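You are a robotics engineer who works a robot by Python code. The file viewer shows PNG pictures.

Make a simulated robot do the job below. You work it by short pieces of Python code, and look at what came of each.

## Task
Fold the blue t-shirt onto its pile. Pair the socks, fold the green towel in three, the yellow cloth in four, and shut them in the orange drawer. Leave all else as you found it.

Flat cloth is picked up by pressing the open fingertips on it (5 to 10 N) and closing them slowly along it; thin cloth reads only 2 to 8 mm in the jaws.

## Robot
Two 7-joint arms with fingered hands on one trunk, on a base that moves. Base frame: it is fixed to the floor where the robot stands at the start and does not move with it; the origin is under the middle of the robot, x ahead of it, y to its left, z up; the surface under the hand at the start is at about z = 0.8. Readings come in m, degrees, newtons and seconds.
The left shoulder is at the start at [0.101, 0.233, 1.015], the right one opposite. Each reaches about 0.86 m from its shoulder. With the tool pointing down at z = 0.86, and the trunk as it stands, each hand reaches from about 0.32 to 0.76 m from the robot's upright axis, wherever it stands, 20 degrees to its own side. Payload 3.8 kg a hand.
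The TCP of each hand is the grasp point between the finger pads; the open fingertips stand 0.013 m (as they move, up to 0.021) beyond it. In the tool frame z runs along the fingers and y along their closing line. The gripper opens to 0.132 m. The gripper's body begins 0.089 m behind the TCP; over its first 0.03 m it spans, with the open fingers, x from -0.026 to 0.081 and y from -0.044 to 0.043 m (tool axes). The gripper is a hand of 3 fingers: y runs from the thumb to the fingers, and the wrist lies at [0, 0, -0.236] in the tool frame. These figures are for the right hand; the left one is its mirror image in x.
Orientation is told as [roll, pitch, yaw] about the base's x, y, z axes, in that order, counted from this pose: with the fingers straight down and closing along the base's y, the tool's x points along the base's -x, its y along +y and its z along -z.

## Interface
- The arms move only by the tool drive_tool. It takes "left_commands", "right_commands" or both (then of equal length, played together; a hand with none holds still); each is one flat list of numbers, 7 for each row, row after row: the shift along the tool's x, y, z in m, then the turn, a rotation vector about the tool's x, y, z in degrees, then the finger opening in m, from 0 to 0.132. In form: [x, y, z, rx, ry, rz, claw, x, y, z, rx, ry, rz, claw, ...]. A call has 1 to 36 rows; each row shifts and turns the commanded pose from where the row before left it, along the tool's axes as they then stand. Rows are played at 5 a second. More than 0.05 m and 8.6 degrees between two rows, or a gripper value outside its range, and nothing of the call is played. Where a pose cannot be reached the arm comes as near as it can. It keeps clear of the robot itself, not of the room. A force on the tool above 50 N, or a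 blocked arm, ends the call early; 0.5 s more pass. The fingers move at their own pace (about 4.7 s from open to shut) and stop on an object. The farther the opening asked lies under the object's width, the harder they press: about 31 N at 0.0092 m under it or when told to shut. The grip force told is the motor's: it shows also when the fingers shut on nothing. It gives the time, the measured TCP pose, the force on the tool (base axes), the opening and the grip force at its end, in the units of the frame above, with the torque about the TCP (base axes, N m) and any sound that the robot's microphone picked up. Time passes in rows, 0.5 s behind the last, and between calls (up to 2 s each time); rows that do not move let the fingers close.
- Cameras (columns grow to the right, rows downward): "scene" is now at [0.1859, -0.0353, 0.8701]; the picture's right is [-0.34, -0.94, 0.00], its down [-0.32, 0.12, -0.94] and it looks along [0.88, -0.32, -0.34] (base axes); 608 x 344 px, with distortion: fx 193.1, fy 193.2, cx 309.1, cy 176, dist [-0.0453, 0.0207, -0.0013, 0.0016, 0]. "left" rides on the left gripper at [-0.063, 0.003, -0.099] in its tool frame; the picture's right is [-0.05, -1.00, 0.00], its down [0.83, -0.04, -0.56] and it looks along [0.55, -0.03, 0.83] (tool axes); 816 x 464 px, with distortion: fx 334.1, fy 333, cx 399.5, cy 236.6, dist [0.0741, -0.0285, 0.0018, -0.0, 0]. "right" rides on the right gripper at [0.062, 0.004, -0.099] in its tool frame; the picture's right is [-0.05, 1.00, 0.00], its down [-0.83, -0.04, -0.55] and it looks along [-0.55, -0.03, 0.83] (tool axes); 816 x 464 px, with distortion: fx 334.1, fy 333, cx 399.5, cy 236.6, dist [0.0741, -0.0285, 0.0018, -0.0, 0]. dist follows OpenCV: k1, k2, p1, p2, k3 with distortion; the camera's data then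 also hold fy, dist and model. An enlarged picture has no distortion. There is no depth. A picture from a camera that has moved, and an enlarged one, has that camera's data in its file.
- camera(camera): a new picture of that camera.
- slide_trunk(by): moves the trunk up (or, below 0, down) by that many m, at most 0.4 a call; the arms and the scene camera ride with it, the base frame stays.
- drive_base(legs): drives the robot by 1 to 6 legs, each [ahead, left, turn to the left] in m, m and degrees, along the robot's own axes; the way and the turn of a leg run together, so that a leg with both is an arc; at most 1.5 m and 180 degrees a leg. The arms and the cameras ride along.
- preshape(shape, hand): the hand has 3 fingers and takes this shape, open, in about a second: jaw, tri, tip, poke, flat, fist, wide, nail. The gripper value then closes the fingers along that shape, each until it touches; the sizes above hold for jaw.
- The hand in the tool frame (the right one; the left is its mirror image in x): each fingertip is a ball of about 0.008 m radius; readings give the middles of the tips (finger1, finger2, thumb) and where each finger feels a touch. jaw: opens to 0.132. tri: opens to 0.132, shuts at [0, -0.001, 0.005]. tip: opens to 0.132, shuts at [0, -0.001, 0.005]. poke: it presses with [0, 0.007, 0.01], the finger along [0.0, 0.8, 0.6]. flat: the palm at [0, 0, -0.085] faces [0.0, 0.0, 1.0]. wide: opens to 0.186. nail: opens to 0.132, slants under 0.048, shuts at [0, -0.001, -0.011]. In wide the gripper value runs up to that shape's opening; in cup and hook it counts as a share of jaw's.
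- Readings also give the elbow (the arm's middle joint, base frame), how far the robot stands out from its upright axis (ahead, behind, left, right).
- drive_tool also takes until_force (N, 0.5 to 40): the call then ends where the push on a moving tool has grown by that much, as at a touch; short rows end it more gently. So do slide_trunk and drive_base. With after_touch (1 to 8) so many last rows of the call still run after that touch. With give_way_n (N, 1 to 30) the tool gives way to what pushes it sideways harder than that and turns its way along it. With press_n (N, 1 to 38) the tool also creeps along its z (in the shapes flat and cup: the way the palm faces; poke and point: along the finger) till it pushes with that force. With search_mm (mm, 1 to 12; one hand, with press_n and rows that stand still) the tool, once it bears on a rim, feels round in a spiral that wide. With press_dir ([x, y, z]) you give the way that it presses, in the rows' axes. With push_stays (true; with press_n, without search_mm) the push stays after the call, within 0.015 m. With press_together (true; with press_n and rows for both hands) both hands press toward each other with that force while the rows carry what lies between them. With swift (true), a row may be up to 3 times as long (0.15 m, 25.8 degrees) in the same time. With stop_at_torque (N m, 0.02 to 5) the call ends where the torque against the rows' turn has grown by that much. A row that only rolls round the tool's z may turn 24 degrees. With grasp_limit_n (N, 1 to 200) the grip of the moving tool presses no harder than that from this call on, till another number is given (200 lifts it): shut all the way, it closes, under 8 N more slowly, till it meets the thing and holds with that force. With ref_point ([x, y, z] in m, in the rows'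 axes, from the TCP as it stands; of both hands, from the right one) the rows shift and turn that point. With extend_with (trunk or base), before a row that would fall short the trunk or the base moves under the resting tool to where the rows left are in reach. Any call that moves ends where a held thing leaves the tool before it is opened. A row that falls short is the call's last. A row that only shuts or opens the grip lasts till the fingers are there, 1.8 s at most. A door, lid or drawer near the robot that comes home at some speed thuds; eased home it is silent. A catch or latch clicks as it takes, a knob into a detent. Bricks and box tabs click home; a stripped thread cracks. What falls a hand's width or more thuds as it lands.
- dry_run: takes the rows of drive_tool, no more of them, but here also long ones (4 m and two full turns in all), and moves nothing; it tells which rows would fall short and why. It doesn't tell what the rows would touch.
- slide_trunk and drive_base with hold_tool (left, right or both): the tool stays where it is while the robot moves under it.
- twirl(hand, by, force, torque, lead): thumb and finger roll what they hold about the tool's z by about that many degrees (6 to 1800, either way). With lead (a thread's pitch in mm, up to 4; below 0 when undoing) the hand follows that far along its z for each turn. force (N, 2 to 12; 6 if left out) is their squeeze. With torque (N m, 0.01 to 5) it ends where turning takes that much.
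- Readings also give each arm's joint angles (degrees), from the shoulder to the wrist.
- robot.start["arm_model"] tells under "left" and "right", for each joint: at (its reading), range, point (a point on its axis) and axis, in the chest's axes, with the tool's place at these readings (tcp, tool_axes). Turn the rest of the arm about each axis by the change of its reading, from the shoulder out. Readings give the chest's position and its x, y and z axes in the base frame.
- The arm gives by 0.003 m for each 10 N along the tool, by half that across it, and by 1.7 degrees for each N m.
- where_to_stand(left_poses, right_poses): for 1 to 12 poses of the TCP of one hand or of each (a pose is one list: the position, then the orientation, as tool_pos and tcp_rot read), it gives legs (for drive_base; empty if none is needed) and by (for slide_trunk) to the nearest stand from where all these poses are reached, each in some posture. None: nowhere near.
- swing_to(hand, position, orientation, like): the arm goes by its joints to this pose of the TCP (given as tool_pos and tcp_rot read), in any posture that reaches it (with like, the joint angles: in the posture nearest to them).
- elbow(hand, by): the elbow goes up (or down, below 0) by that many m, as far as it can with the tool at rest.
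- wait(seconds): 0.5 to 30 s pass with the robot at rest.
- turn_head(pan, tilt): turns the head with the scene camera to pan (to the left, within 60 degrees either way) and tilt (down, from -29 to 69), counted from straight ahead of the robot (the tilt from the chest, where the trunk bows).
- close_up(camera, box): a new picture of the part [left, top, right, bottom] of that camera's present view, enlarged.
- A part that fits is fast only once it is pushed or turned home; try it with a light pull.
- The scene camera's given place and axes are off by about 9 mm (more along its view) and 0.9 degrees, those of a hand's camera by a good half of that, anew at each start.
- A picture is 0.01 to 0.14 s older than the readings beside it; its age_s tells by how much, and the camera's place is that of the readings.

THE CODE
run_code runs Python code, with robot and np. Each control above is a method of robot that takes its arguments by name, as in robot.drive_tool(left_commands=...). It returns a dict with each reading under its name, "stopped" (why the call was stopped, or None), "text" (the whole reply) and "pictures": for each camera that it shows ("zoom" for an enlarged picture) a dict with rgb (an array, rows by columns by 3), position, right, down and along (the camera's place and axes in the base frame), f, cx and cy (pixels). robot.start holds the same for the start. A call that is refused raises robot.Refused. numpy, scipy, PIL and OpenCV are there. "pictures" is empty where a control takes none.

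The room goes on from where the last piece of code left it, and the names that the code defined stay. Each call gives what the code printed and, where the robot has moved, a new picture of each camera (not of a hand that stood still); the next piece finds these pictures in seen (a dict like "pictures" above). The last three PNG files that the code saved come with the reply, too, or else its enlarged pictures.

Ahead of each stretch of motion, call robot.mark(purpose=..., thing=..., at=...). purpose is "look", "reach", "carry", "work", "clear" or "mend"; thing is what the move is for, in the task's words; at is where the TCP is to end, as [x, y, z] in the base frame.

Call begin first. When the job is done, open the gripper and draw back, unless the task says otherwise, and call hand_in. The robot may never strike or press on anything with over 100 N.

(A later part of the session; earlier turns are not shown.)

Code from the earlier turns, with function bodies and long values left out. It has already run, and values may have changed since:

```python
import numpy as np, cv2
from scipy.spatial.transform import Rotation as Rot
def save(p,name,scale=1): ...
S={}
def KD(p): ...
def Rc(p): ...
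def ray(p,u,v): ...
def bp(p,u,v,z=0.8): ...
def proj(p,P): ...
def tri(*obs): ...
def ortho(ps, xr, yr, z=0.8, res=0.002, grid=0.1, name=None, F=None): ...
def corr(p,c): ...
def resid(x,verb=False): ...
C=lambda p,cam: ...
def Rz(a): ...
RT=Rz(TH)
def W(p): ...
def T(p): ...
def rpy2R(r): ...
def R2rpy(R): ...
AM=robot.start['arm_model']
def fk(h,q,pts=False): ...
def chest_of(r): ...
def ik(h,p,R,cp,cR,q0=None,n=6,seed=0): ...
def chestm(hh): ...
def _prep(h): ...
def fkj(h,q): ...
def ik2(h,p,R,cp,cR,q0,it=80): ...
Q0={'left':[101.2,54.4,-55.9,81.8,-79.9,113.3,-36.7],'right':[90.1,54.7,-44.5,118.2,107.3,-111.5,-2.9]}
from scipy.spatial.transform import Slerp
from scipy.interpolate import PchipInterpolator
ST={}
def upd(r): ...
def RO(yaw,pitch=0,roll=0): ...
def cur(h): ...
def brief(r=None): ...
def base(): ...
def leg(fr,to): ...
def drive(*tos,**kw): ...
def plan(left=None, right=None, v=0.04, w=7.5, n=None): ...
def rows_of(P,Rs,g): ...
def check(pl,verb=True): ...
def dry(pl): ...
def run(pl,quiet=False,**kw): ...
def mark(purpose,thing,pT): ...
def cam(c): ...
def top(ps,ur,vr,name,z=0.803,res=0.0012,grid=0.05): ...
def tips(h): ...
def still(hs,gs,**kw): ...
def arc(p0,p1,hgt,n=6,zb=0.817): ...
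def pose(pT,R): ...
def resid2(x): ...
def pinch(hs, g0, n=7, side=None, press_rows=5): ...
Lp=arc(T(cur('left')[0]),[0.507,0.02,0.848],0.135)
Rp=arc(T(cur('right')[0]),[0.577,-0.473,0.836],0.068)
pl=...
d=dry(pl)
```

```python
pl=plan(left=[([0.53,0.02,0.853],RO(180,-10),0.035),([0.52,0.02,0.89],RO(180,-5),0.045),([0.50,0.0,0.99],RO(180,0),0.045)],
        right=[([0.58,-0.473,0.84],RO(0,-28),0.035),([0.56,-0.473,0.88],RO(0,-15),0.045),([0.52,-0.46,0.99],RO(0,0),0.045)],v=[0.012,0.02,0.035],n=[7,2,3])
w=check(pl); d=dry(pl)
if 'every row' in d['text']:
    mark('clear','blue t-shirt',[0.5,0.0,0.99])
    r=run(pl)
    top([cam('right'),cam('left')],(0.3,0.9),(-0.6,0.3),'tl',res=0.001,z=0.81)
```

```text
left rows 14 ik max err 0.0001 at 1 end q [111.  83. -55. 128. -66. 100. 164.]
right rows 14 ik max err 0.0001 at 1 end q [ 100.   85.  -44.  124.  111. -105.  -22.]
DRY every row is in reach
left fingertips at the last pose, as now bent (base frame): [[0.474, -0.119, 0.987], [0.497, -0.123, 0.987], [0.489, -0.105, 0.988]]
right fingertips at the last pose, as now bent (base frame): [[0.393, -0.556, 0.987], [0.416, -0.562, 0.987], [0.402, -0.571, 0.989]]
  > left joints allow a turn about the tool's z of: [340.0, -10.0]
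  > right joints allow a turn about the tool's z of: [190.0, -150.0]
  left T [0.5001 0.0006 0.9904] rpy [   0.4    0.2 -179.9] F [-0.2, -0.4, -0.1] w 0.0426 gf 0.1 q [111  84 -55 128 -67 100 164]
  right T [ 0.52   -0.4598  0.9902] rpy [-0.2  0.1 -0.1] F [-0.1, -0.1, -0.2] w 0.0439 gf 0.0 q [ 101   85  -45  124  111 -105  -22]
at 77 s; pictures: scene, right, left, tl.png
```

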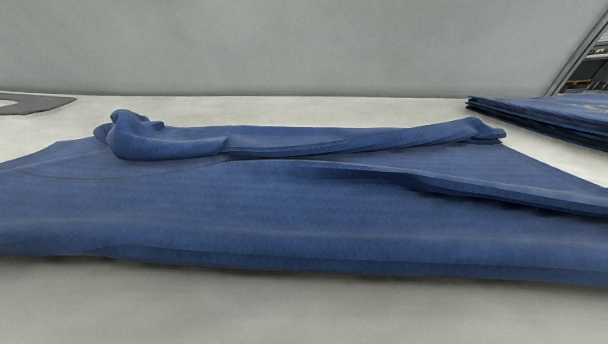

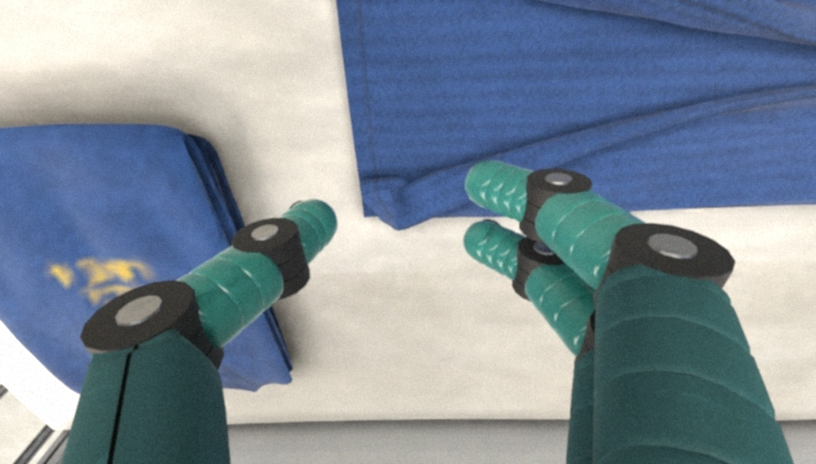

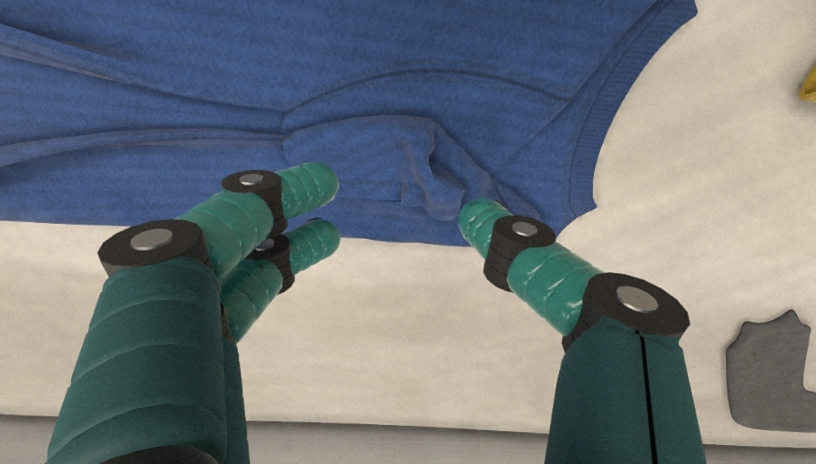

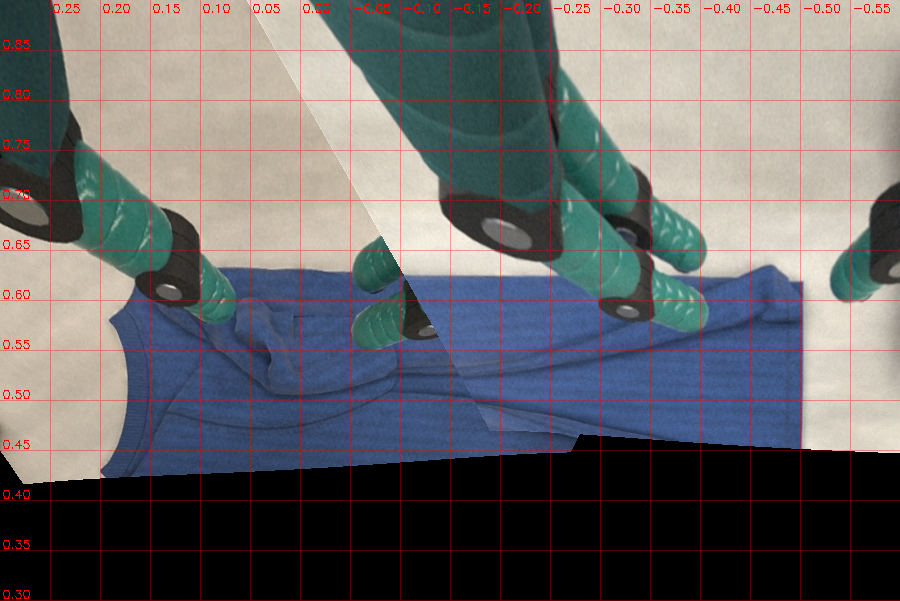

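```python
sc=cam('scene'); lp=cam('left')
z=robot.close_up(camera='left',box=[260,70,560,250])['pictures']['zoom']; save(z,'zl',1.4); zl=C(z,'left')
z=robot.close_up(camera='scene',box=[70,90,250,180])['pictures']['zoom']; save(z,'zs',2); zs=C(z,'scene')
for u in (0.54,0.56,0.58):
    w_=ray(sc,118,110); o=sc['position']; wT=T(w_);oT=T(o); print(oT+wT*(u-oT[0])/wT[0])
```

```text
[0.54   0.0253 0.8641]
[0.56   0.0452 0.8593]
[0.58   0.0651 0.8545]
at 77 s; pictures: zl.png, zs.png
```

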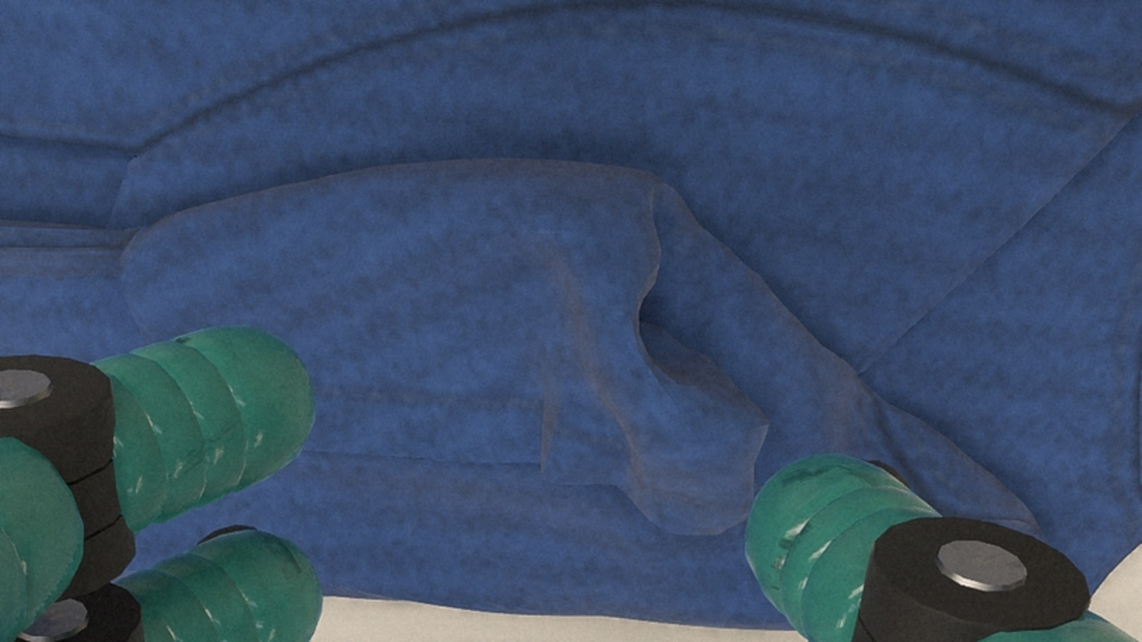

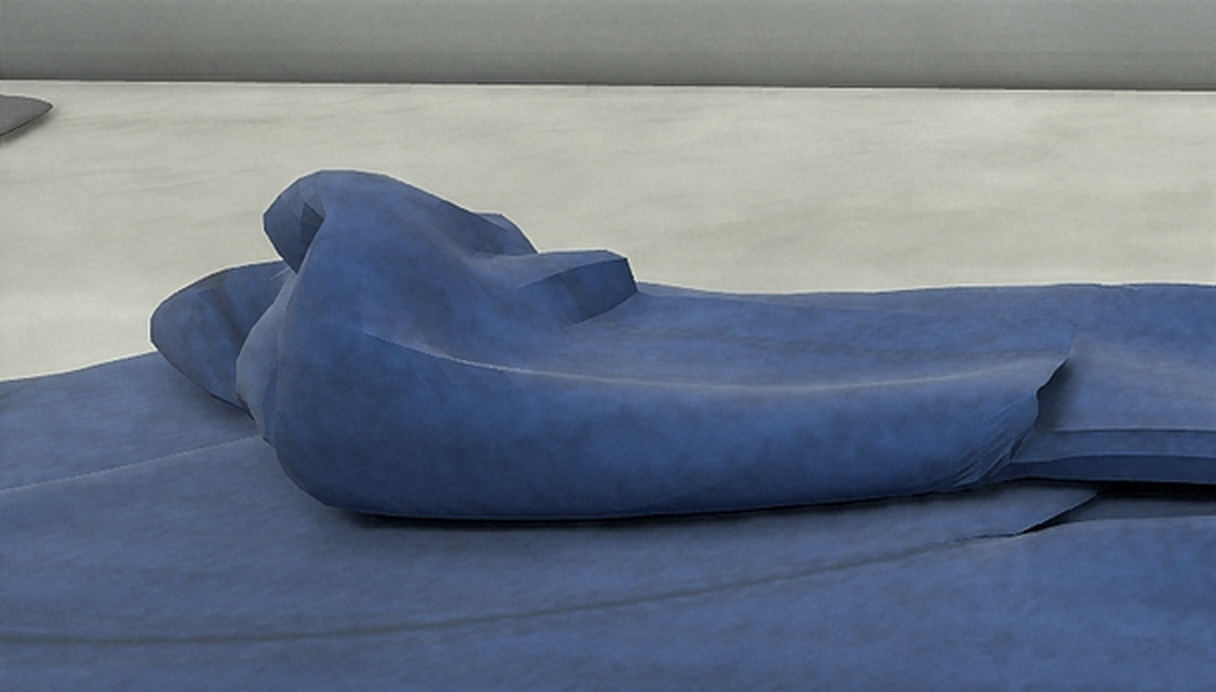

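```python
def tr2(*o):
    X,e=tri(*o); return T(X).round(3),np.round(e,3)
for nm,a,b in [('right lobe',(768,420),(263,215)),('crest',(640,310),(325,175)),('tip',(700,533),(490,213)),('step',(541,468),(630,260)),('hem low',(135,230),(1040,400))]:
    print(nm,tr2((zl,a[0]/1.4,a[1]/1.4),(zs,b[0]/2,b[1]/2)))
print(chest_of(ST))
CH={0.17:(np.array([-0.0173,0,1.1812]),7.87),0.07:(np.array([0.0415,0,1.0801]),26.16),0.0:(np.array([0.0513,0,1.0088]),32.05)}
def chestm(hh,b=None):
    ks=sorted(CH); P=np.array([CH[k][0] for k in ks]); A=[CH[k][1] for k in ks]
    p=PchipInterpolator(ks,P)(hh); a=float(PchipInterpolator(ks,A)(hh)); R=Rot.from_euler('y',a,degrees=True).as_matrix()
    if b is not None:
        Rb=RT@Rz(b[2]); p=Rb@p+W([b[0],b[1],0]); R=Rb@R
    return p,R
def simpath(h,poses,b,hh,q0=None,step=0.02,verb=True):
    cp,cR=chestm(hh,b); q=np.array(q0 if q0 is not None else ST[h+'_joint angles']); out=[]
    for i,(p,R) in enumerate(poses):
        if i==0:
            q,e,el=ik2(h,W(p),R,cp,cR,q,it=200); em=e
        else:
            p0,R0_=poses[i-1]; n=max(2,int(np.linalg.norm(np.array(p)-p0)/step),int(np.degrees(Rot.from_matrix(R0_.T@R).magnitude())/6)); sl=Slerp([0,1],Rot.from_matrix([R0_,R])); em=0
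            for s in np.linspace(0,1,n+1)[1:]:
                q,e,el=ik2(h,W(np.array(p0)+(np.array(p)-p0)*s),sl(s).as_matrix(),cp,cR,q); em=max(em,e)
        out.append(em)
        if verb: print(' ',h,i,'err %.4f'%em,q.round(),'elbow',T(el).round(2))
    return max(out),q
for hh,b in ((0.17,[-0.04,-0.2,0]),(0.12,[-0.07,-0.2,0])):
    print(hh,b); simpath('left',[([0.58,0.04,0.85],RO(0)),([0.52,0.04,0.93],RO(0,-35)),([0.43,0.03,0.86],RO(0,-70))],b,hh,Q0['left'])
```

```text
right lobe (array([0.55 , 0.053, 0.853]), array([0.003, 0.003]))
crest (array([0.525, 0.019, 0.866]), array([0.007, 0.007]))
tip (array([0.586, 0.043, 0.844]), array([0.004, 0.004]))
step (array([0.573, 0.005, 0.838]), array([0.003, 0.003]))
hem low (array([ 0.528, -0.093,  0.823]), array([0.007, 0.007]))
(array([ 0.1083, -0.2471,  1.0809]), array([[ 0.8763,  0.2186,  0.4293],
       [-0.1963,  0.9758, -0.0962],
       [-0.44  ,  0.    ,  0.898 ]]))
0.17 [-0.04, -0.2, 0]
  left 0 err 0.0002 [ 80.  34. -66.  39. -99.  82. -70.] elbow [0.29 0.11 1.13]
  left 1 err 0.0001 [  69.   66.  -65.  110. -129.   67.  -24.] elbow [0.2  0.28 1.16]
  left 2 err 0.0298 [  -3.  -23.   13.  124. -164.   44. -127.] elbow [-0.06 -0.08  0.88]
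0.12 [-0.07, -0.2, 0]
  left 0 err 0.0000 [  92.   43.  -62.   50. -100.   89.  -65.] elbow [0.3  0.14 1.1 ]
  left 1 err 0.0003 [  80.   72.  -57.  113. -123.   74.  -26.] elbow [0.21 0.28 1.12]
  left 2 err 0.0475 [  12.  -23.   18.  133. -164.   54. -125.] elbow [-0.05 -0.08  0.82]
at 77 s; pictures: none, as the robot has not moved
```

```python
def drysim(b,verb=True,**hs):
    # poses (table frame) as seen from a supposed stand b, same trunk height
    b0=base(); Rd=Rz(b0[2]-b[2]); kw={}
    for h,poses in hs.items():
        p,R=cur(h); P=[p];Rs=[R]
        for pT,Rr in poses:
            P.append(W(Rd@(np.array(pT,float)-[b[0],b[1],0])+[b0[0],b0[1],0])); Rs.append(Rd@Rr)
        kw[h+'_commands']=sum(rows_of(np.array(P),np.array(Rs),np.full(len(P),0.03)),[])
    t=robot.dry_run(**kw)['text']; t=' | '.join(l for l in t.split('\n') if 'fingertips' not in l)
    if verb: print(np.round(b,2),t[:330])
    return 'every row' in t
for vr in (-0.1,-0.2,-0.3):
  for pit in (-45,-60,-75):
    print(pit,end=' ')
    drysim([-0.095,vr,0],left=[([0.56,0.04,0.93],RO(90)),([0.58,0.04,0.85],RO(0)),([0.52,0.04,0.93],RO(0,pit/2)),([0.43,0.03,0.86],RO(0,pit))])
```

```text
-45 [-0.1 -0.1  0. ] every row is in reach
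-60 [-0.1 -0.1  0. ] every row is in reach
-75 [-0.1 -0.1  0. ] every row is in reach
-45 [-0.1 -0.2  0. ] every row is in reach
-60 [-0.1 -0.2  0. ] left hand would fall short: row 4 (row 4: joint 5 at its end (1 is at the shoulder); short by 0.011 m and 3.0 degrees; another posture of the arm reaches the last pose; with extend_with the robot looks for a place from which the rows are in reach)
-75 [-0.1 -0.2  0. ] left hand would fall short: row 4 (row 4: joint 5 at its end (1 is at the shoulder); short by 0.046 m and 16.0 degrees; another posture of the arm reaches the last pose; with extend_with the robot looks for a place from which the rows are in reach)
-45 [-0.1 -0.3  0. ] every row is in reach
-60 [-0.1 -0.3  0. ] every row is in reach
-75 [-0.1 -0.3  0. ] left hand would fall short: row 4 (row 4: joint 5 at its end (1 is at the shoulder); short by 0.043 m and 15.0 degrees; another posture of the arm reaches the last pose; with extend_with the robot looks for a place from which the rows are in reach)
at 77 s; pictures: scene
```

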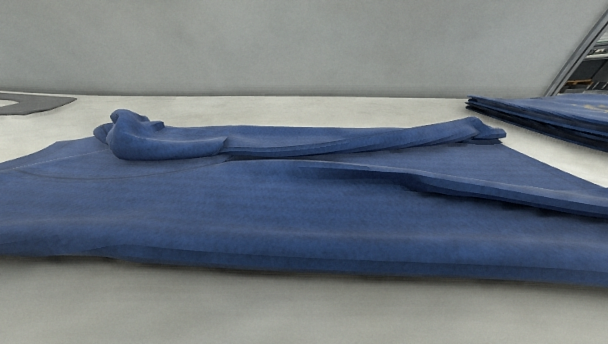

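```python
mark('mend','blue t-shirt',[0.575,0.04,0.845])
r=drive([-0.095,-0.1,0])
pl=plan(left=[([0.43,0.09,0.96],RO(90),0.045),([0.575,0.04,0.885],RO(0),0.045)],w=8.4)
w=check(pl); d=dry(pl)
if 'every row' in d['text']:
    r=run(pl)
    lp=cam('left'); im=lp['rgb'].copy()
    for z_,col in ((0.845,(255,0,0)),):
        P=tips('left').copy(); P[:,2]+=z_-T(cur('left')[0])[2]
        for a in proj(lp,W(P)): cv2.circle(im,tuple(int(x) for x in a),5,col,1)
    save(im,'a',1.4)
```

```text
base [-0.0827 -0.0945  0.2   ]
  left T [0.2959 0.12   0.99  ] rpy [  0.4   0.  179.8] F [-0.3, -0.3, -0.1] w 0.0426 gf 0.1 q [111  84 -55 128 -66 100 164]
  right T [ 0.3138 -0.3411  0.99  ] rpy [-0.2  0.1 -0.4] F [-0.5, 0.1, -0.4] w 0.0439 gf 0.1 q [ 101   85  -45  124  111 -105  -22]
left rows 22 ik max err 0.0003 at 0 end q [110.  39. -64.  53. -96.  97. -53.]
DRY every row is in reach
left fingertips at the last pose, as now bent (base frame): [[0.588, -0.065, 0.878], [0.564, -0.059, 0.879], [0.562, -0.122, 0.879]]
  > left joints allow a turn about the tool's z of: [120.0, -220.0]
  left T [0.575  0.0402 0.8842] rpy [-0.   0.3  0. ] F [0.1, -0.2, 0.5] w 0.0426 gf 0.1 q [111  39 -67  52 -94  96 -53]
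  right T [ 0.314  -0.3413  0.9897] rpy [-0.2  0.1 -0.4] F [-0.1, -0.5, -0.2] w 0.0439 gf 0.0 q [ 100   85  -45  124  111 -104  -22]
at 84 s; pictures: scene, right, left, a.png
```

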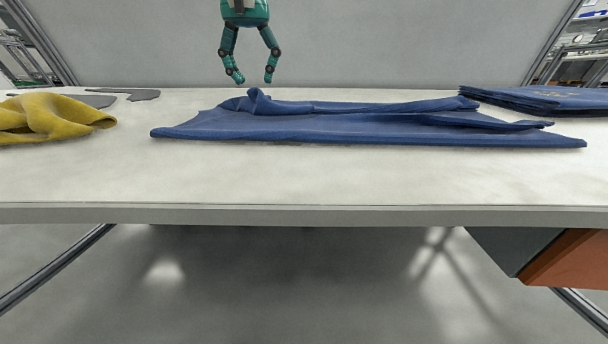

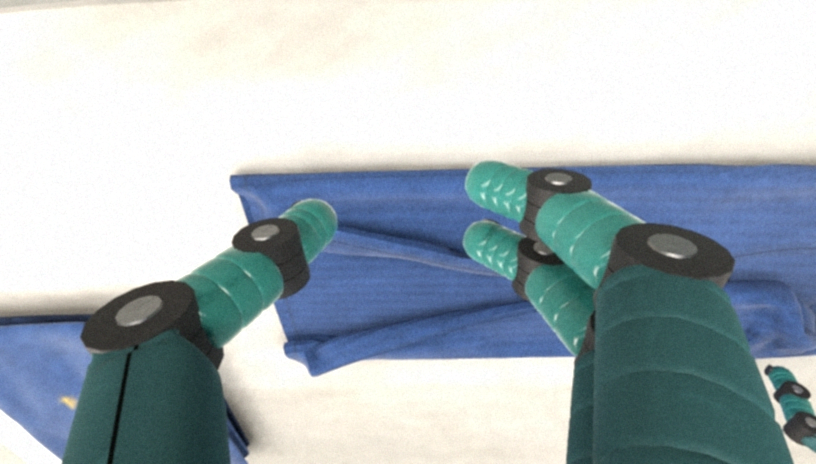

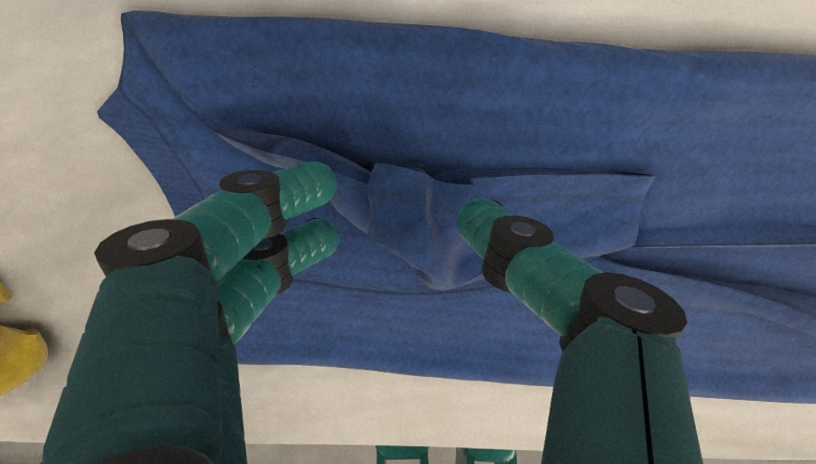

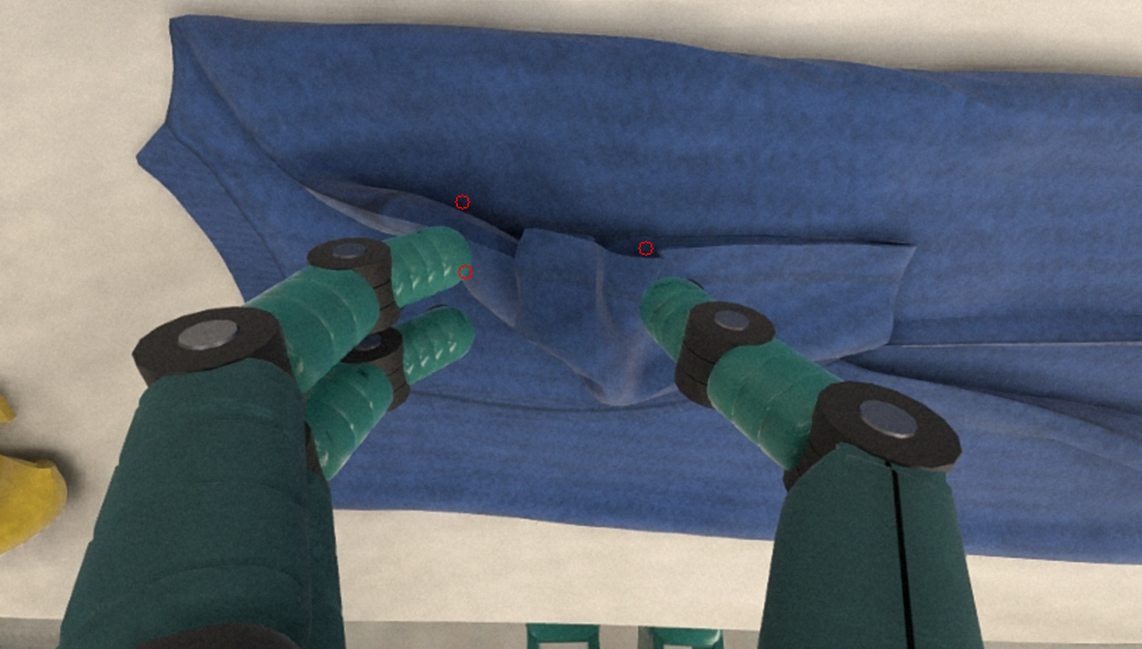

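```python
pl=plan(left=[([0.563,0.034,0.847],RO(0),0.038)],v=0.012)
r=run(pl,quiet=True)
r=still(['left'],list(np.linspace(0.03,0,5))+[0]); brief(r); print(ST['left_fingertips'])
```

```text
> left joints allow a turn about the tool's z of: [120.0, -220.0]
  left T [0.5628 0.0345 0.8474] rpy [ 0.1 -0.2  0.1] F [0.3, -0.5, 0.5] w 0.01 gf 30.7 q [107  40 -67  59 -95  92 -49]
  right T [ 0.3139 -0.3412  0.9897] rpy [-0.2  0.1 -0.4] F [0.1, -0.6, -0.3] w 0.0439 gf 0.0 q [ 100   85  -45  124  111 -104  -22]
[[-0.0119, 0.008, 0.0034], [0.0124, 0.0069, 0.0033], [-0.0001, -0.005, 0.0001]]
at 87 s; pictures: scene, left
```

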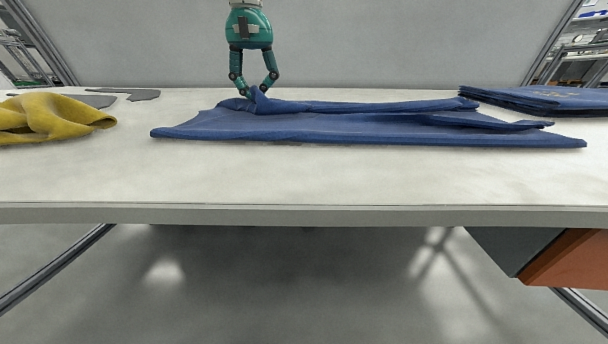

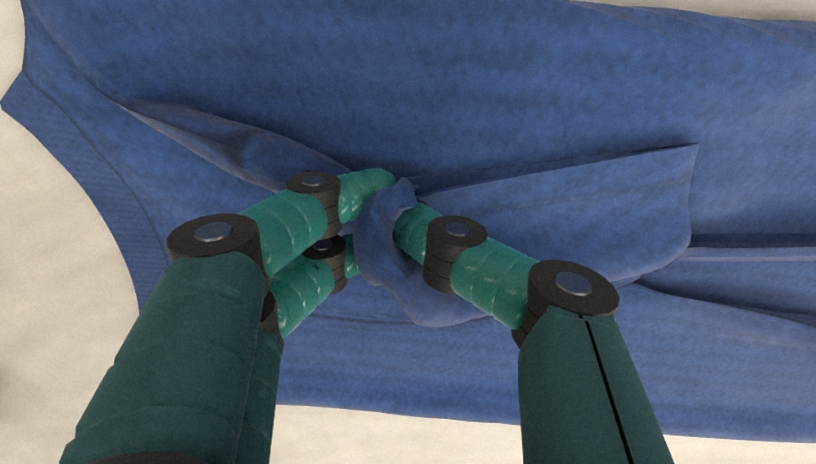

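```python
pl=plan(left=[([0.55,0.034,0.885],RO(0,-18),0),([0.505,0.032,0.895],RO(0,-42),0),([0.465,0.03,0.87],RO(0,-62),0),([0.448,0.03,0.85],RO(0,-70),0)],v=0.018,w=6)
w=check(pl); d=dry(pl)
if 'every row' in d['text']:
    mark('mend','blue t-shirt',[0.448,0.03,0.85])
    r=run(pl); print(T(ST['left_elbow']))
```

```text
left rows 13 ik max err 0.0002 at 11 end q [ 138.   30. -145.  134. -164.   92.   73.]
DRY every row is in reach
left fingertips at the last pose, as now bent (base frame): [[0.452, -0.066, 0.86], [0.444, -0.066, 0.837], [0.443, -0.078, 0.85]]
  > left joints allow a turn about the tool's z of: [240.0, -100.0]
  left T [0.4488 0.0298 0.8492] rpy [ -0.1 -70.    0.1] F [0.1, -0.4, 0.1] w 0.0094 gf 31.0 q [ 140   29 -146  134 -163   92   74]
  right T [ 0.3139 -0.341   0.9889] rpy [-0.2  0.2 -0.4] F [-0.2, -0.2, -0.6] w 0.0439 gf 0.0 q [ 101   85  -45  124  111 -105  -22]
[0.3049 0.1194 1.2049]
at 91 s; pictures: scene, left
```

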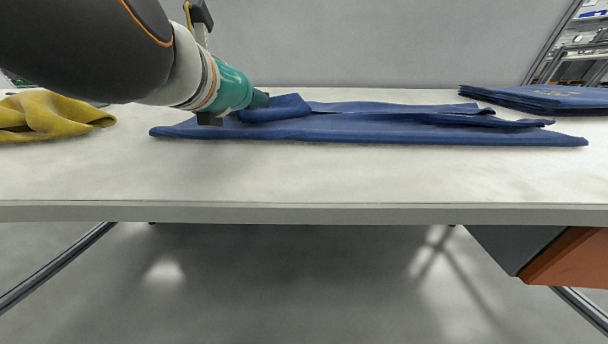

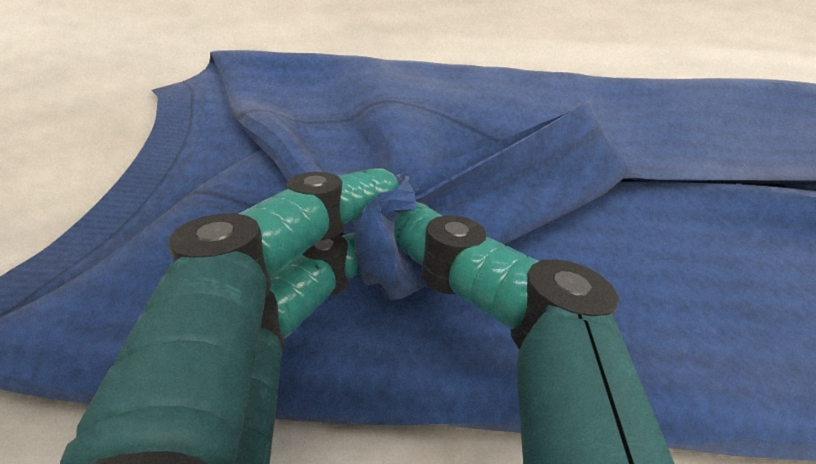

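```python
pl=plan(left=[([0.437,0.03,0.853],RO(0,-69),0.0),([0.425,0.03,0.856],RO(0,-66),0.04),([0.42,0.03,0.90],RO(0,-45),0.045),([0.42,0.0,0.96],RO(0,-15),0.045)],v=0.02,n=[2,7,3,4])
w=check(pl); d=dry(pl)
if 'every row' in d['text']:
    mark('clear','blue t-shirt',[0.42,0.0,0.96])
    r=run(pl); print(T(ST['left_elbow']))
```

```text
left rows 16 ik max err 0.0002 at 14 end q [ 166.   51. -133.  112.  -62.   50.  -21.]
DRY every row is in reach
left fingertips at the last pose, as now bent (base frame): [[0.423, -0.09, 0.961], [0.4, -0.086, 0.954], [0.408, -0.1, 0.96]]
  > left joints allow a turn about the tool's z of: [160.0, -190.0]
  left T [ 0.4192 -0.0003  0.961 ] rpy [ -0.1 -14.8   0.1] F [0.2, -0.1, 0.3] w 0.0437 gf 0.1 q [ 154   58 -116  112  -73   62  -15]
  right T [ 0.3141 -0.3412  0.9898] rpy [-0.2  0.1 -0.4] F [0.1, -0.1, -0.1] w 0.0439 gf 0.1 q [ 101   85  -45  124  111 -105  -22]
[0.2322 0.2502 1.2931]
at 95 s; pictures: scene, left
```

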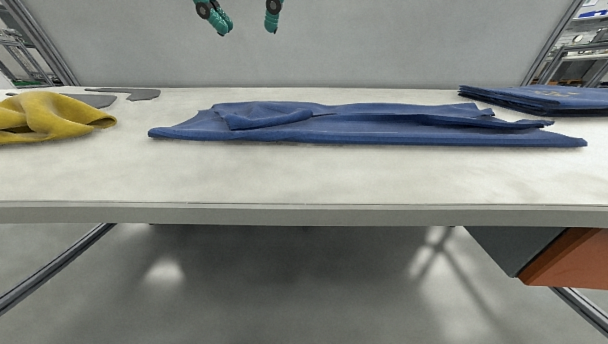

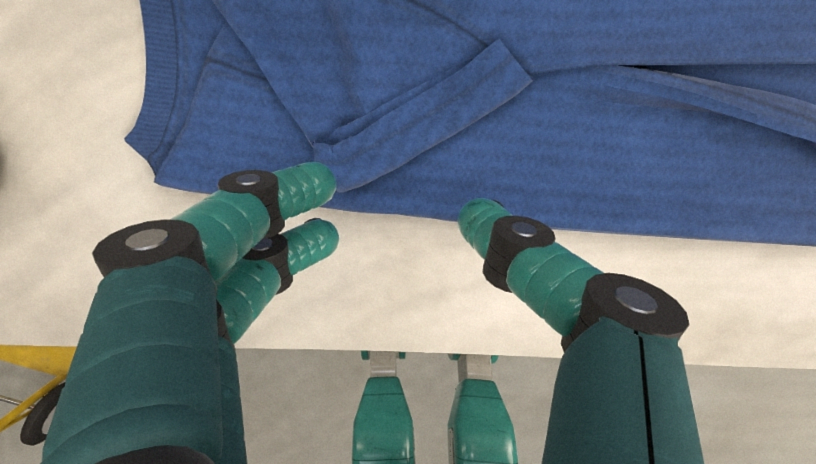

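```python
top([cam('right'),cam('left')],(0.3,0.75),(-0.6,0.3),'tl',res=0.001,z=0.812)
import itertools
def best_start(h,pose_,b,hh,q0):
    cp,cR=chestm(hh,b); return ik2(h,W(pose_[0]),pose_[1],cp,cR,q0,it=200)
for hd in (-30,-45,-60):
  for vr in (-0.3,-0.2,-0.1,0.0):
    b=[0.05,vr,hd]
    okL=drysim(b,False,left=[([0.56,-0.40,0.93],RO(-90)),([0.59,-0.48,0.82],RO(-90)),([0.59,-0.33,1.04],RO(-90))])
    okR=drysim(b,False,right=[([0.40,-0.48,0.93],RO(45)),([0.40,-0.48,0.93],RO(90)),([0.40,-0.48,0.82],RO(90)),([0.40,-0.33,1.04],RO(90))])
    print('start',b,okL,okR)
  for vr in (0.25,0.35,0.45,0.55):
    b=[0.05,vr,hd]; o=[]
    for rl in (-45,-60):
        okL=drysim(b,False,left=[([0.60,-0.03,1.04],RO(-90,0,-15)),([0.61,0.15,0.86],RO(-90,0,rl))])
        okR=drysim(b,False,right=[([0.41,-0.03,1.04],RO(45,0,-15)),([0.41,-0.03,1.04],RO(90,0,-15)),([0.42,0.15,0.86],RO(90,0,rl))]); o+=[rl,okL,okR]
    print('end',b,o)
```

```text
start [0.05, -0.3, -30] True True
start [0.05, -0.2, -30] True False
start [0.05, -0.1, -30] False True
start [0.05, 0.0, -30] False True
end [0.05, 0.25, -30] [-45, True, False, -60, True, False]
end [0.05, 0.35, -30] [-45, True, False, -60, True, False]
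end [0.05, 0.45, -30] [-45, False, True, -60, False, True]
end [0.05, 0.55, -30] [-45, False, True, -60, False, True]
start [0.05, -0.3, -45] True False
start [0.05, -0.2, -45] True False
start [0.05, -0.1, -45] True False
start [0.05, 0.0, -45] False True
end [0.05, 0.25, -45] [-45, True, False, -60, True, False]
end [0.05, 0.35, -45] [-45, True, False, -60, True, False]
end [0.05, 0.45, -45] [-45, False, False, -60, False, False]
end [0.05, 0.55, -45] [-45, False, False, -60, False, False]
start [0.05, -0.3, -60] True False
start [0.05, -0.2, -60] True False
start [0.05, -0.1, -60] True False
start [0.05, 0.0, -60] True False
end [0.05, 0.25, -60] [-45, True, False, -60, False, False]
end [0.05, 0.35, -60] [-45, True, False, -60, True, False]
end [0.05, 0.45, -60] [-45, True, False, -60, True, False]
end [0.05, 0.55, -60] [-45, False, False, -60, False, False]
at 95 s; pictures: scene, tl.png
```

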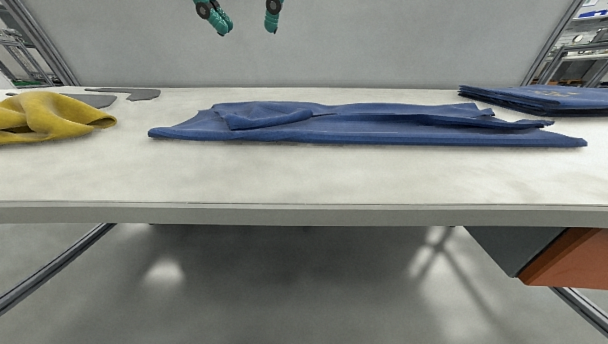

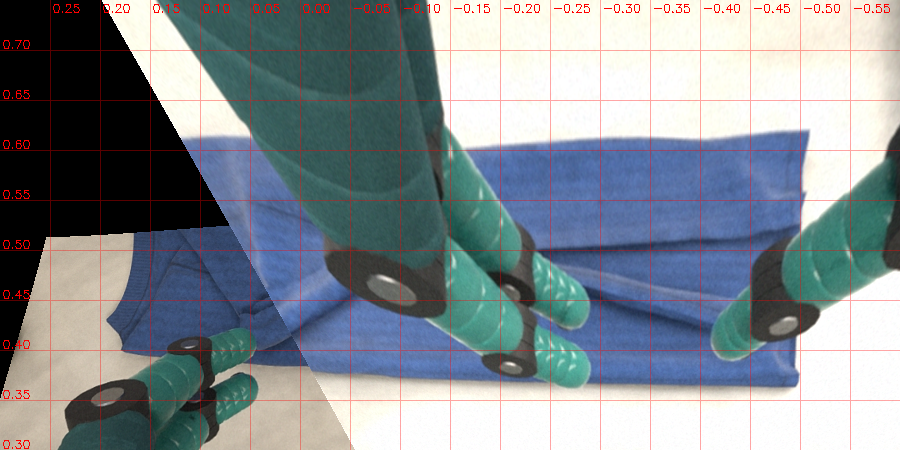

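```python
for b in ([0.05,-0.3,-30],[0.05,-0.2,-30],[0.05,-0.2,-45],[0.03,-0.3,-20]):
    drysim(b,right=[([0.40,-0.48,0.93],RO(45)),([0.40,-0.48,0.93],RO(90)),([0.40,-0.48,0.82],RO(90)),([0.40,-0.33,1.04],RO(90))])
for b in ([0.05,0.35,-30],[0.05,0.40,-30],[0.05,0.45,-45],[0.05,0.45,-60]):
    drysim(b,right=[([0.41,-0.03,1.04],RO(45,0,-15)),([0.41,-0.03,1.04],RO(90,0,-15)),([0.42,0.15,0.86],RO(90,0,-55))])
def mirror(q): return q
print(AM['left']['axis'],AM['right']['axis'])
for h in ('left','right'):
    p,R,J,P=fkj(h,np.zeros(7)); print(h,J[3:].T.round(2).tolist(),R.round(2).tolist())
```

```text
[  0.05  -0.3  -30.  ] every row is in reach
[  0.05  -0.2  -30.  ] right hand would fall short: row 4 (row 4: the arm would meet the other arm; short by 0.032 m and 0.0 degrees; the last pose is in reach with the trunk moved by -0.1 m; with extend_with the robot looks for a place from which the rows are in reach)
[  0.05  -0.2  -45.  ] right hand would fall short: row 1, 2, 3, 4 (row 1: the arm would meet the other arm; short by 0.042 m and 12.0 degrees; the last pose is in reach with the trunk moved by -0.05 m; with extend_with the robot looks for a place from which the rows are in reach)
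[  0.03  -0.3  -20.  ] right hand would fall short: row 4 (row 4: the arm would meet the other arm; short by 0.107 m and 0.0 degrees; another posture of the arm reaches the last pose; with extend_with the robot looks for a place from which the rows are in reach)
[  0.05   0.35 -30.  ] right hand would fall short: row 3 (row 3: the arm would meet the other arm; short by 0.155 m and 24.0 degrees; another posture of the arm reaches the last pose; with extend_with the robot looks for a place from which the rows are in reach)
[  0.05   0.4  -30.  ] every row is in reach
[  0.05   0.45 -45.  ] right hand would fall short: row 3 (row 3: the arm would meet the other arm; short by 0.184 m and 29.0 degrees; another posture of the arm reaches the last pose; with extend_with the robot looks for a place from which the rows are in reach)
[  0.05   0.45 -60.  ] right hand would fall short: row 2, 3 (row 2: joint 7 at its end (1 is at the shoulder); short by 0.001 m and 10.0 degrees; another posture of the arm reaches the last pose; with extend_with the robot looks for a place from which the rows are in reach)
[[0.0, -0.9553, -0.2955], [-0.5703, -0.2427, 0.7847], [-0.5244, -0.6278, -0.5753], [0.8351, -0.2474, -0.4913], [-0.0812, 0.828, -0.5549], [0.7752, 0.4024, 0.487], [-0.5304, -0.0043, 0.8478]] [[0.0, -0.9553, 0.2955], [0.3857, -0.2727, -0.8814], [0.6847, -0.5558, 0.4715], [-0.727, -0.474, 0.4969], [-0.4028, 0.8804, 0.2505], [0.8241, 0.2298, 0.5178], [0.5316, 0.0023, -0.847]]
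left [[0.0, -0.96, -0.3], [1.0, 0.0, 0.0], [-0.0, 0.0, 1.0], [-0.0, -1.0, 0.0], [-0.0, 0.0, 1.0], [0.0, -1.0, 0.0], [0.0, 0.0, 1.0]] [[0.0, 1.0, -0.0], [1.0, -0.0, -0.0], [-0.0, -0.0, -1.0]]
right [[0.0, -0.96, 0.3], [-1.0, -0.0, -0.0], [0.0, 0.0, -1.0], [0.0, -1.0, 0.0], [-0.0, -0.0, -1.0], [0.0, -1.0, -0.0], [-0.0, 0.0, -1.0]] [[-0.0, 1.0, -0.0], [1.0, 0.0, 0.0], [0.0, -0.0, -1.0]]
at 95 s; pictures: scene
```

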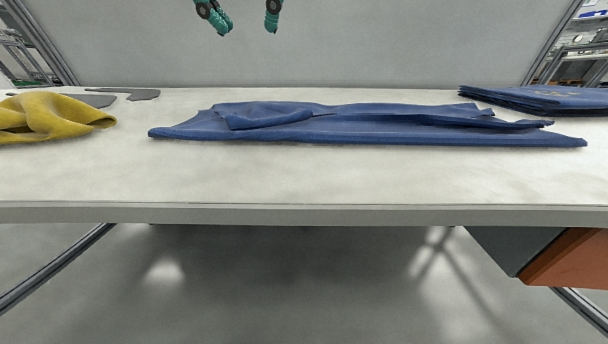

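```python
def drysim2(seq,verb=True):
    # seq: list of (stand, {hand:(pT,R)}) ; same trunk height
    b0=base(); kw={}
    for h in seq[0][1]:
        p,R=cur(h); P=[p];Rs=[R]
        for b,d in seq:
            pT,Rr=d[h]; Rd=Rz(b0[2]-b[2])
            P.append(W(Rd@(np.array(pT,float)-[b[0],b[1],0])+[b0[0],b0[1],0])); Rs.append(Rd@Rr)
        kw[h+'_commands']=sum(rows_of(np.array(P),np.array(Rs),np.full(len(P),0.03)),[])
    t=robot.dry_run(**kw)['text']; t=' | '.join(l[:150] for l in t.split('\n') if 'fingertips' not in l)
    if verb: print('   ',t)
    return 'every row' in t
def LR(pl_,Rl,pr,Rr): return {'left':(pl_,Rl),'right':(pr,Rr)}
for hd,v0,v1 in [(-30,-0.28,0.36),(-30,-0.28,0.30),(-35,-0.25,0.38),(-40,-0.22,0.40),(-45,-0.2,0.42),(-45,-0.2,0.35)]:
  for rl in (-50,-65):
    b0=[0.06,v0,hd]; b1=[0.06,v1,hd]
    seq=[(b0,LR([0.62,-0.40,0.95],RO(-60),[0.40,-0.5,0.95],RO(30))),(b0,LR([0.59,-0.48,0.86],RO(-90),[0.40,-0.48,0.86],RO(90))),(b0,LR([0.59,-0.48,0.82],RO(-90),[0.40,-0.48,0.82],RO(90))),
         (b0,LR([0.59,-0.36,1.04],RO(-90,0,-10),[0.40,-0.36,1.04],RO(90,0,-10))),
         (b1,LR([0.595,0.05,1.0],RO(-90,0,-25),[0.41,0.05,1.0],RO(90,0,-25))),(b1,LR([0.595,0.15,0.86],RO(-90,0,rl),[0.42,0.15,0.86],RO(90,0,rl)))]
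    print(hd,v0,v1,rl); drysim2(seq)
```

```text
-30 -0.28 0.36 -50
    every row is in reach
-30 -0.28 0.36 -65
    every row is in reach
-30 -0.28 0.3 -50
    every row is in reach
-30 -0.28 0.3 -65
    every row is in reach
-35 -0.25 0.38 -50
    every row is in reach
-35 -0.25 0.38 -65
    every row is in reach
-40 -0.22 0.4 -50
    every row is in reach
-40 -0.22 0.4 -65
    every row is in reach
-45 -0.2 0.42 -50
    every row is in reach
-45 -0.2 0.42 -65
    every row is in reach
-45 -0.2 0.35 -50
    every row is in reach
-45 -0.2 0.35 -65
    every row is in reach
at 95 s; pictures: scene
```

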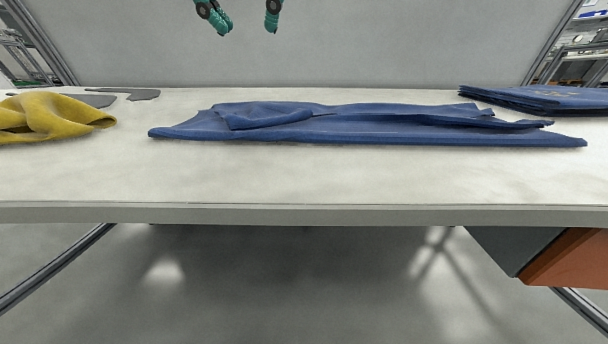

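```python
for hd,v0,v1 in [(-30,-0.24,0.16),(-30,-0.24,0.22),(-45,-0.15,0.25),(-45,-0.18,0.22),(-45,-0.15,0.30),(-55,-0.1,0.3),(-55,-0.12,0.28)]:
  for rl in (-60,):
    b0=[0.06,v0,hd]; b1=[0.06,v1,hd]
    seq=[(b0,LR([0.62,-0.40,0.95],RO(-60),[0.40,-0.5,0.95],RO(30))),(b0,LR([0.59,-0.48,0.86],RO(-90),[0.40,-0.48,0.86],RO(90))),(b0,LR([0.59,-0.48,0.82],RO(-90),[0.40,-0.48,0.82],RO(90))),
         (b0,LR([0.59,-0.37,1.03],RO(-90,0,-15),[0.40,-0.37,1.03],RO(90,0,-15))),
         (b1,LR([0.595,0.08,0.95],RO(-90,0,-40),[0.41,0.08,0.95],RO(90,0,-40))),(b1,LR([0.595,0.15,0.865],RO(-90,0,rl),[0.42,0.15,0.865],RO(90,0,rl)))]
    print(hd,v0,v1,rl); drysim2(seq)
```

```text
-30 -0.24 0.16 -60
    right hand would fall short: row 6 (row 6: joint 2, 6 at its end (1 is at the shoulder); short by 0.031 m and 6.0 degrees; no clear posture reaches th
-30 -0.24 0.22 -60
    every row is in reach
-45 -0.15 0.25 -60
    right hand would fall short: row 6 (row 6: joint 2, 6 at its end (1 is at the shoulder); short by 0.022 m and 4.0 degrees; no clear posture reaches th
-45 -0.18 0.22 -60
    right hand would fall short: row 6 (row 6: joint 2, 6 at its end (1 is at the shoulder); short by 0.039 m and 7.0 degrees; no clear posture reaches th
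-45 -0.15 0.3 -60
    every row is in reach
-55 -0.1 0.3 -60
    right hand would fall short: row 6 (row 6: joint 2, 6 at its end (1 is at the shoulder); short by 0.025 m and 4.0 degrees; no clear posture reaches th
-55 -0.12 0.28 -60
    right hand would fall short: row 6 (row 6: joint 2, 6 at its end (1 is at the shoulder); short by 0.036 m and 6.0 degrees; no clear posture reaches th
at 95 s; pictures: scene
```

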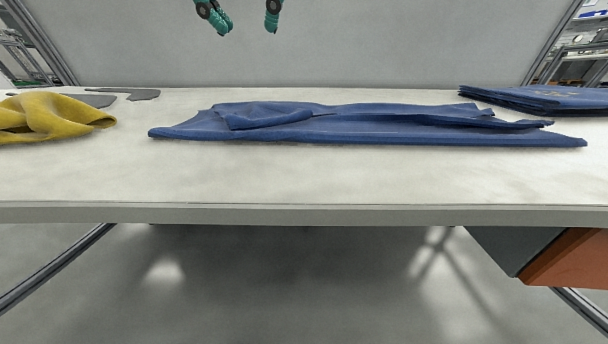

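```python
Lp_=C(S['L'],'scene')
print('truck',[T(bp(Lp_,u/2,v/2,0.0))[:2].round(2) for u,v in [(366,478),(315,586),(205,605),(280,487),(130,632),(262,485)]], 'table leg',T(bp(Lp_,519/2,537/2,0)).round(2))
mark('reach','blue t-shirt',[0.59,-0.48,0.82])
r=drive([0.06,-0.2,-30])
upd(robot.turn_head(pan=0,tilt=32)) if False else None
pl=plan(left=[([0.592,-0.47,0.90],RO(-80),0.045)],right=[([0.395,-0.478,0.90],RO(80),0.045)],w=8.4)
w=check(pl); d=dry(pl)
if 'every row' in d['text']:
    r=run(pl)
    top([cam('right')],(0.3,0.75),(-0.6,-0.2),'tr',res=0.0007,z=0.814)
    top([cam('left')],(0.3,0.75),(-0.6,-0.2),'tl',res=0.0007,z=0.814)
```

```text
truck [array([-0.12,  1.42]), array([-0.25,  1.05]), array([-0.48,  1.14]), array([-0.38,  1.53]), array([-0.61,  1.15]), array([-0.44,  1.57])] table leg [0.29 0.91 0.  ]
base [  0.0596  -0.2001 -29.7   ]
  left T [ 0.5404 -0.3682  0.961 ] rpy [ -0.1 -15.  -30. ] F [-0.1, -0.2, 0.3] w 0.0437 gf 0.0 q [ 154   58 -116  112  -73   62  -14]
  right T [ 0.2782 -0.6108  0.9902] rpy [ -0.2   0.  -30.5] F [0.5, -0.2, -0.3] w 0.0439 gf 0.0 q [ 101   85  -45  124  111 -104  -22]
left rows 14 ik max err 0.0000 at 14 end q [ 133.   36. -105.   66.  -61.   77.  -89.]
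right rows 14 ik max err 0.0000 at 14 end q [ 101.   49.  -55.  115.   91. -104. -113.]
DRY every row is in reach
left fingertips at the last pose, as now bent (base frame): [[0.5, -0.606, 0.894], [0.501, -0.582, 0.894], [0.439, -0.591, 0.895]]
right fingertips at the last pose, as now bent (base frame): [[0.244, -0.555, 0.894], [0.253, -0.533, 0.895], [0.306, -0.569, 0.896]]
  > left joints allow a turn about the tool's z of: [80.0, -280.0]
  > right joints allow a turn about the tool's z of: [280.0, -50.0]
  left T [ 0.5928 -0.471   0.8994] rpy [  0.    0.1 -79.9] F [0.2, 0.1, 0.5] w 0.0437 gf 0.0 q [ 132   36 -104   66  -62   77  -88]
  right T [ 0.3953 -0.479   0.8994] rpy [-0.1 -0.1 79.9] F [-2.3, -2.7, -0.4] w 0.0439 gf 0.0 q [ 104   52  -60  115   93 -100 -113]
at 100 s; pictures: scene, right, left, tr.png, tl.png
```

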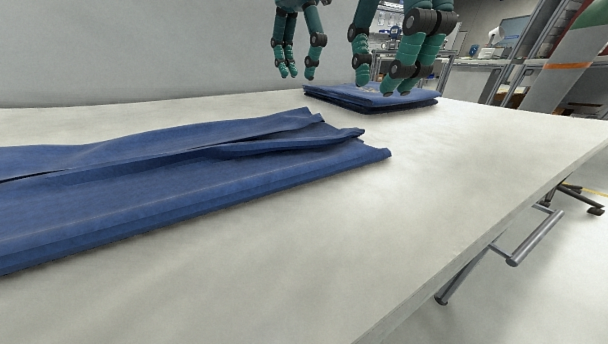

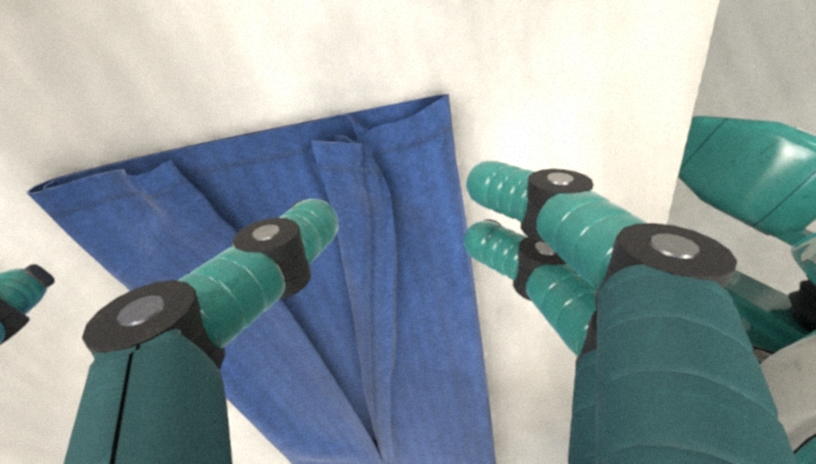

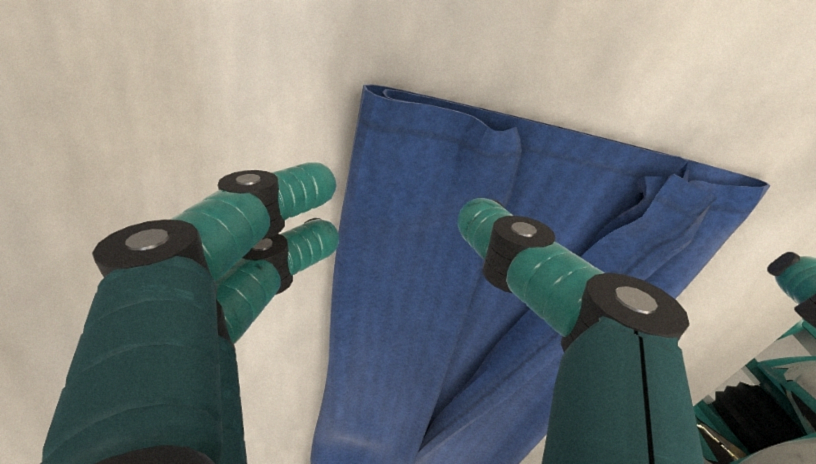

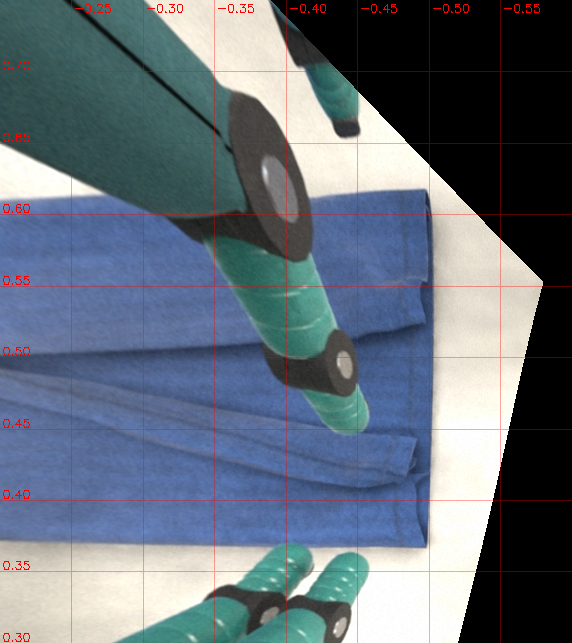

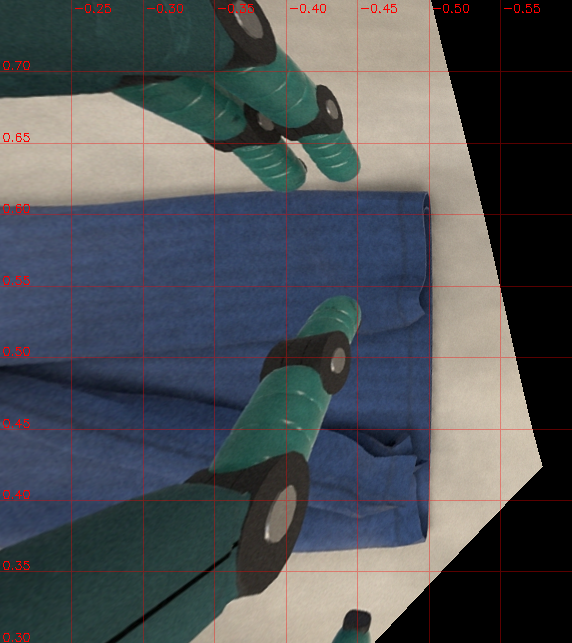

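```python
pl=plan(left=[([0.600,-0.479,0.829],RO(-90),0.04)],right=[([0.384,-0.478,0.829],RO(90),0.04)],v=0.02)
w=check(pl); d=dry(pl)
if 'every row' in d['text']:
    r=run(pl,quiet=True)
    r=pinch(['left','right'],0.04,n=8,side={'left':-1,'right':-1}); print(ST['left_fingertips'],ST['right_fingertips'])
```

```text
left rows 4 ik max err 0.0000 at 4 end q [ 126.   32. -105.   62.  -66.   72.  -99.]
right rows 4 ik max err 0.0000 at 0 end q [  97.   51.  -65.  118.   84.  -95. -123.]
DRY every row is in reach
left fingertips at the last pose, as now bent (base frame): [[0.502, -0.621, 0.824], [0.507, -0.597, 0.824], [0.445, -0.595, 0.825]]
right fingertips at the last pose, as now bent (base frame): [[0.233, -0.557, 0.824], [0.238, -0.534, 0.825], [0.297, -0.56, 0.825]]
pressed [('left', array([ 0.5993, -0.4796,  0.8215]), [-0.2, -0.7, 6.4]), ('right', array([ 0.3844, -0.4782,  0.8223]), [-2.0, -2.7, 6.7])] None
  > left joints allow a turn about the tool's z of: [80.0, -290.0]
  > right joints allow a turn about the tool's z of: [300.0, -40.0]
  left T [ 0.5804 -0.4797  0.8174] rpy [  0.2  -0.3 -90. ] F [2.0, -0.5, 7.5] w 0.0108 gf 31.0 q [ 125   32 -104   67  -68   70  -95]
  right T [ 0.4038 -0.4775  0.8142] rpy [ 0.1 -0.3 90. ] F [-4.1, -2.8, 8.3] w 0.0065 gf 31.2 q [  96   48  -65  113   82  -94 -126]
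[[-0.0117, 0.0079, 0.0028], [0.0119, 0.0092, 0.0027], [0.0009, -0.0043, -0.0011]] [[0.012, 0.0008, 0.0015], [-0.0119, 0.0063, 0.0015], [0.0007, -0.0002, -0.0009]]
at 105 s; pictures: scene, right, left
```

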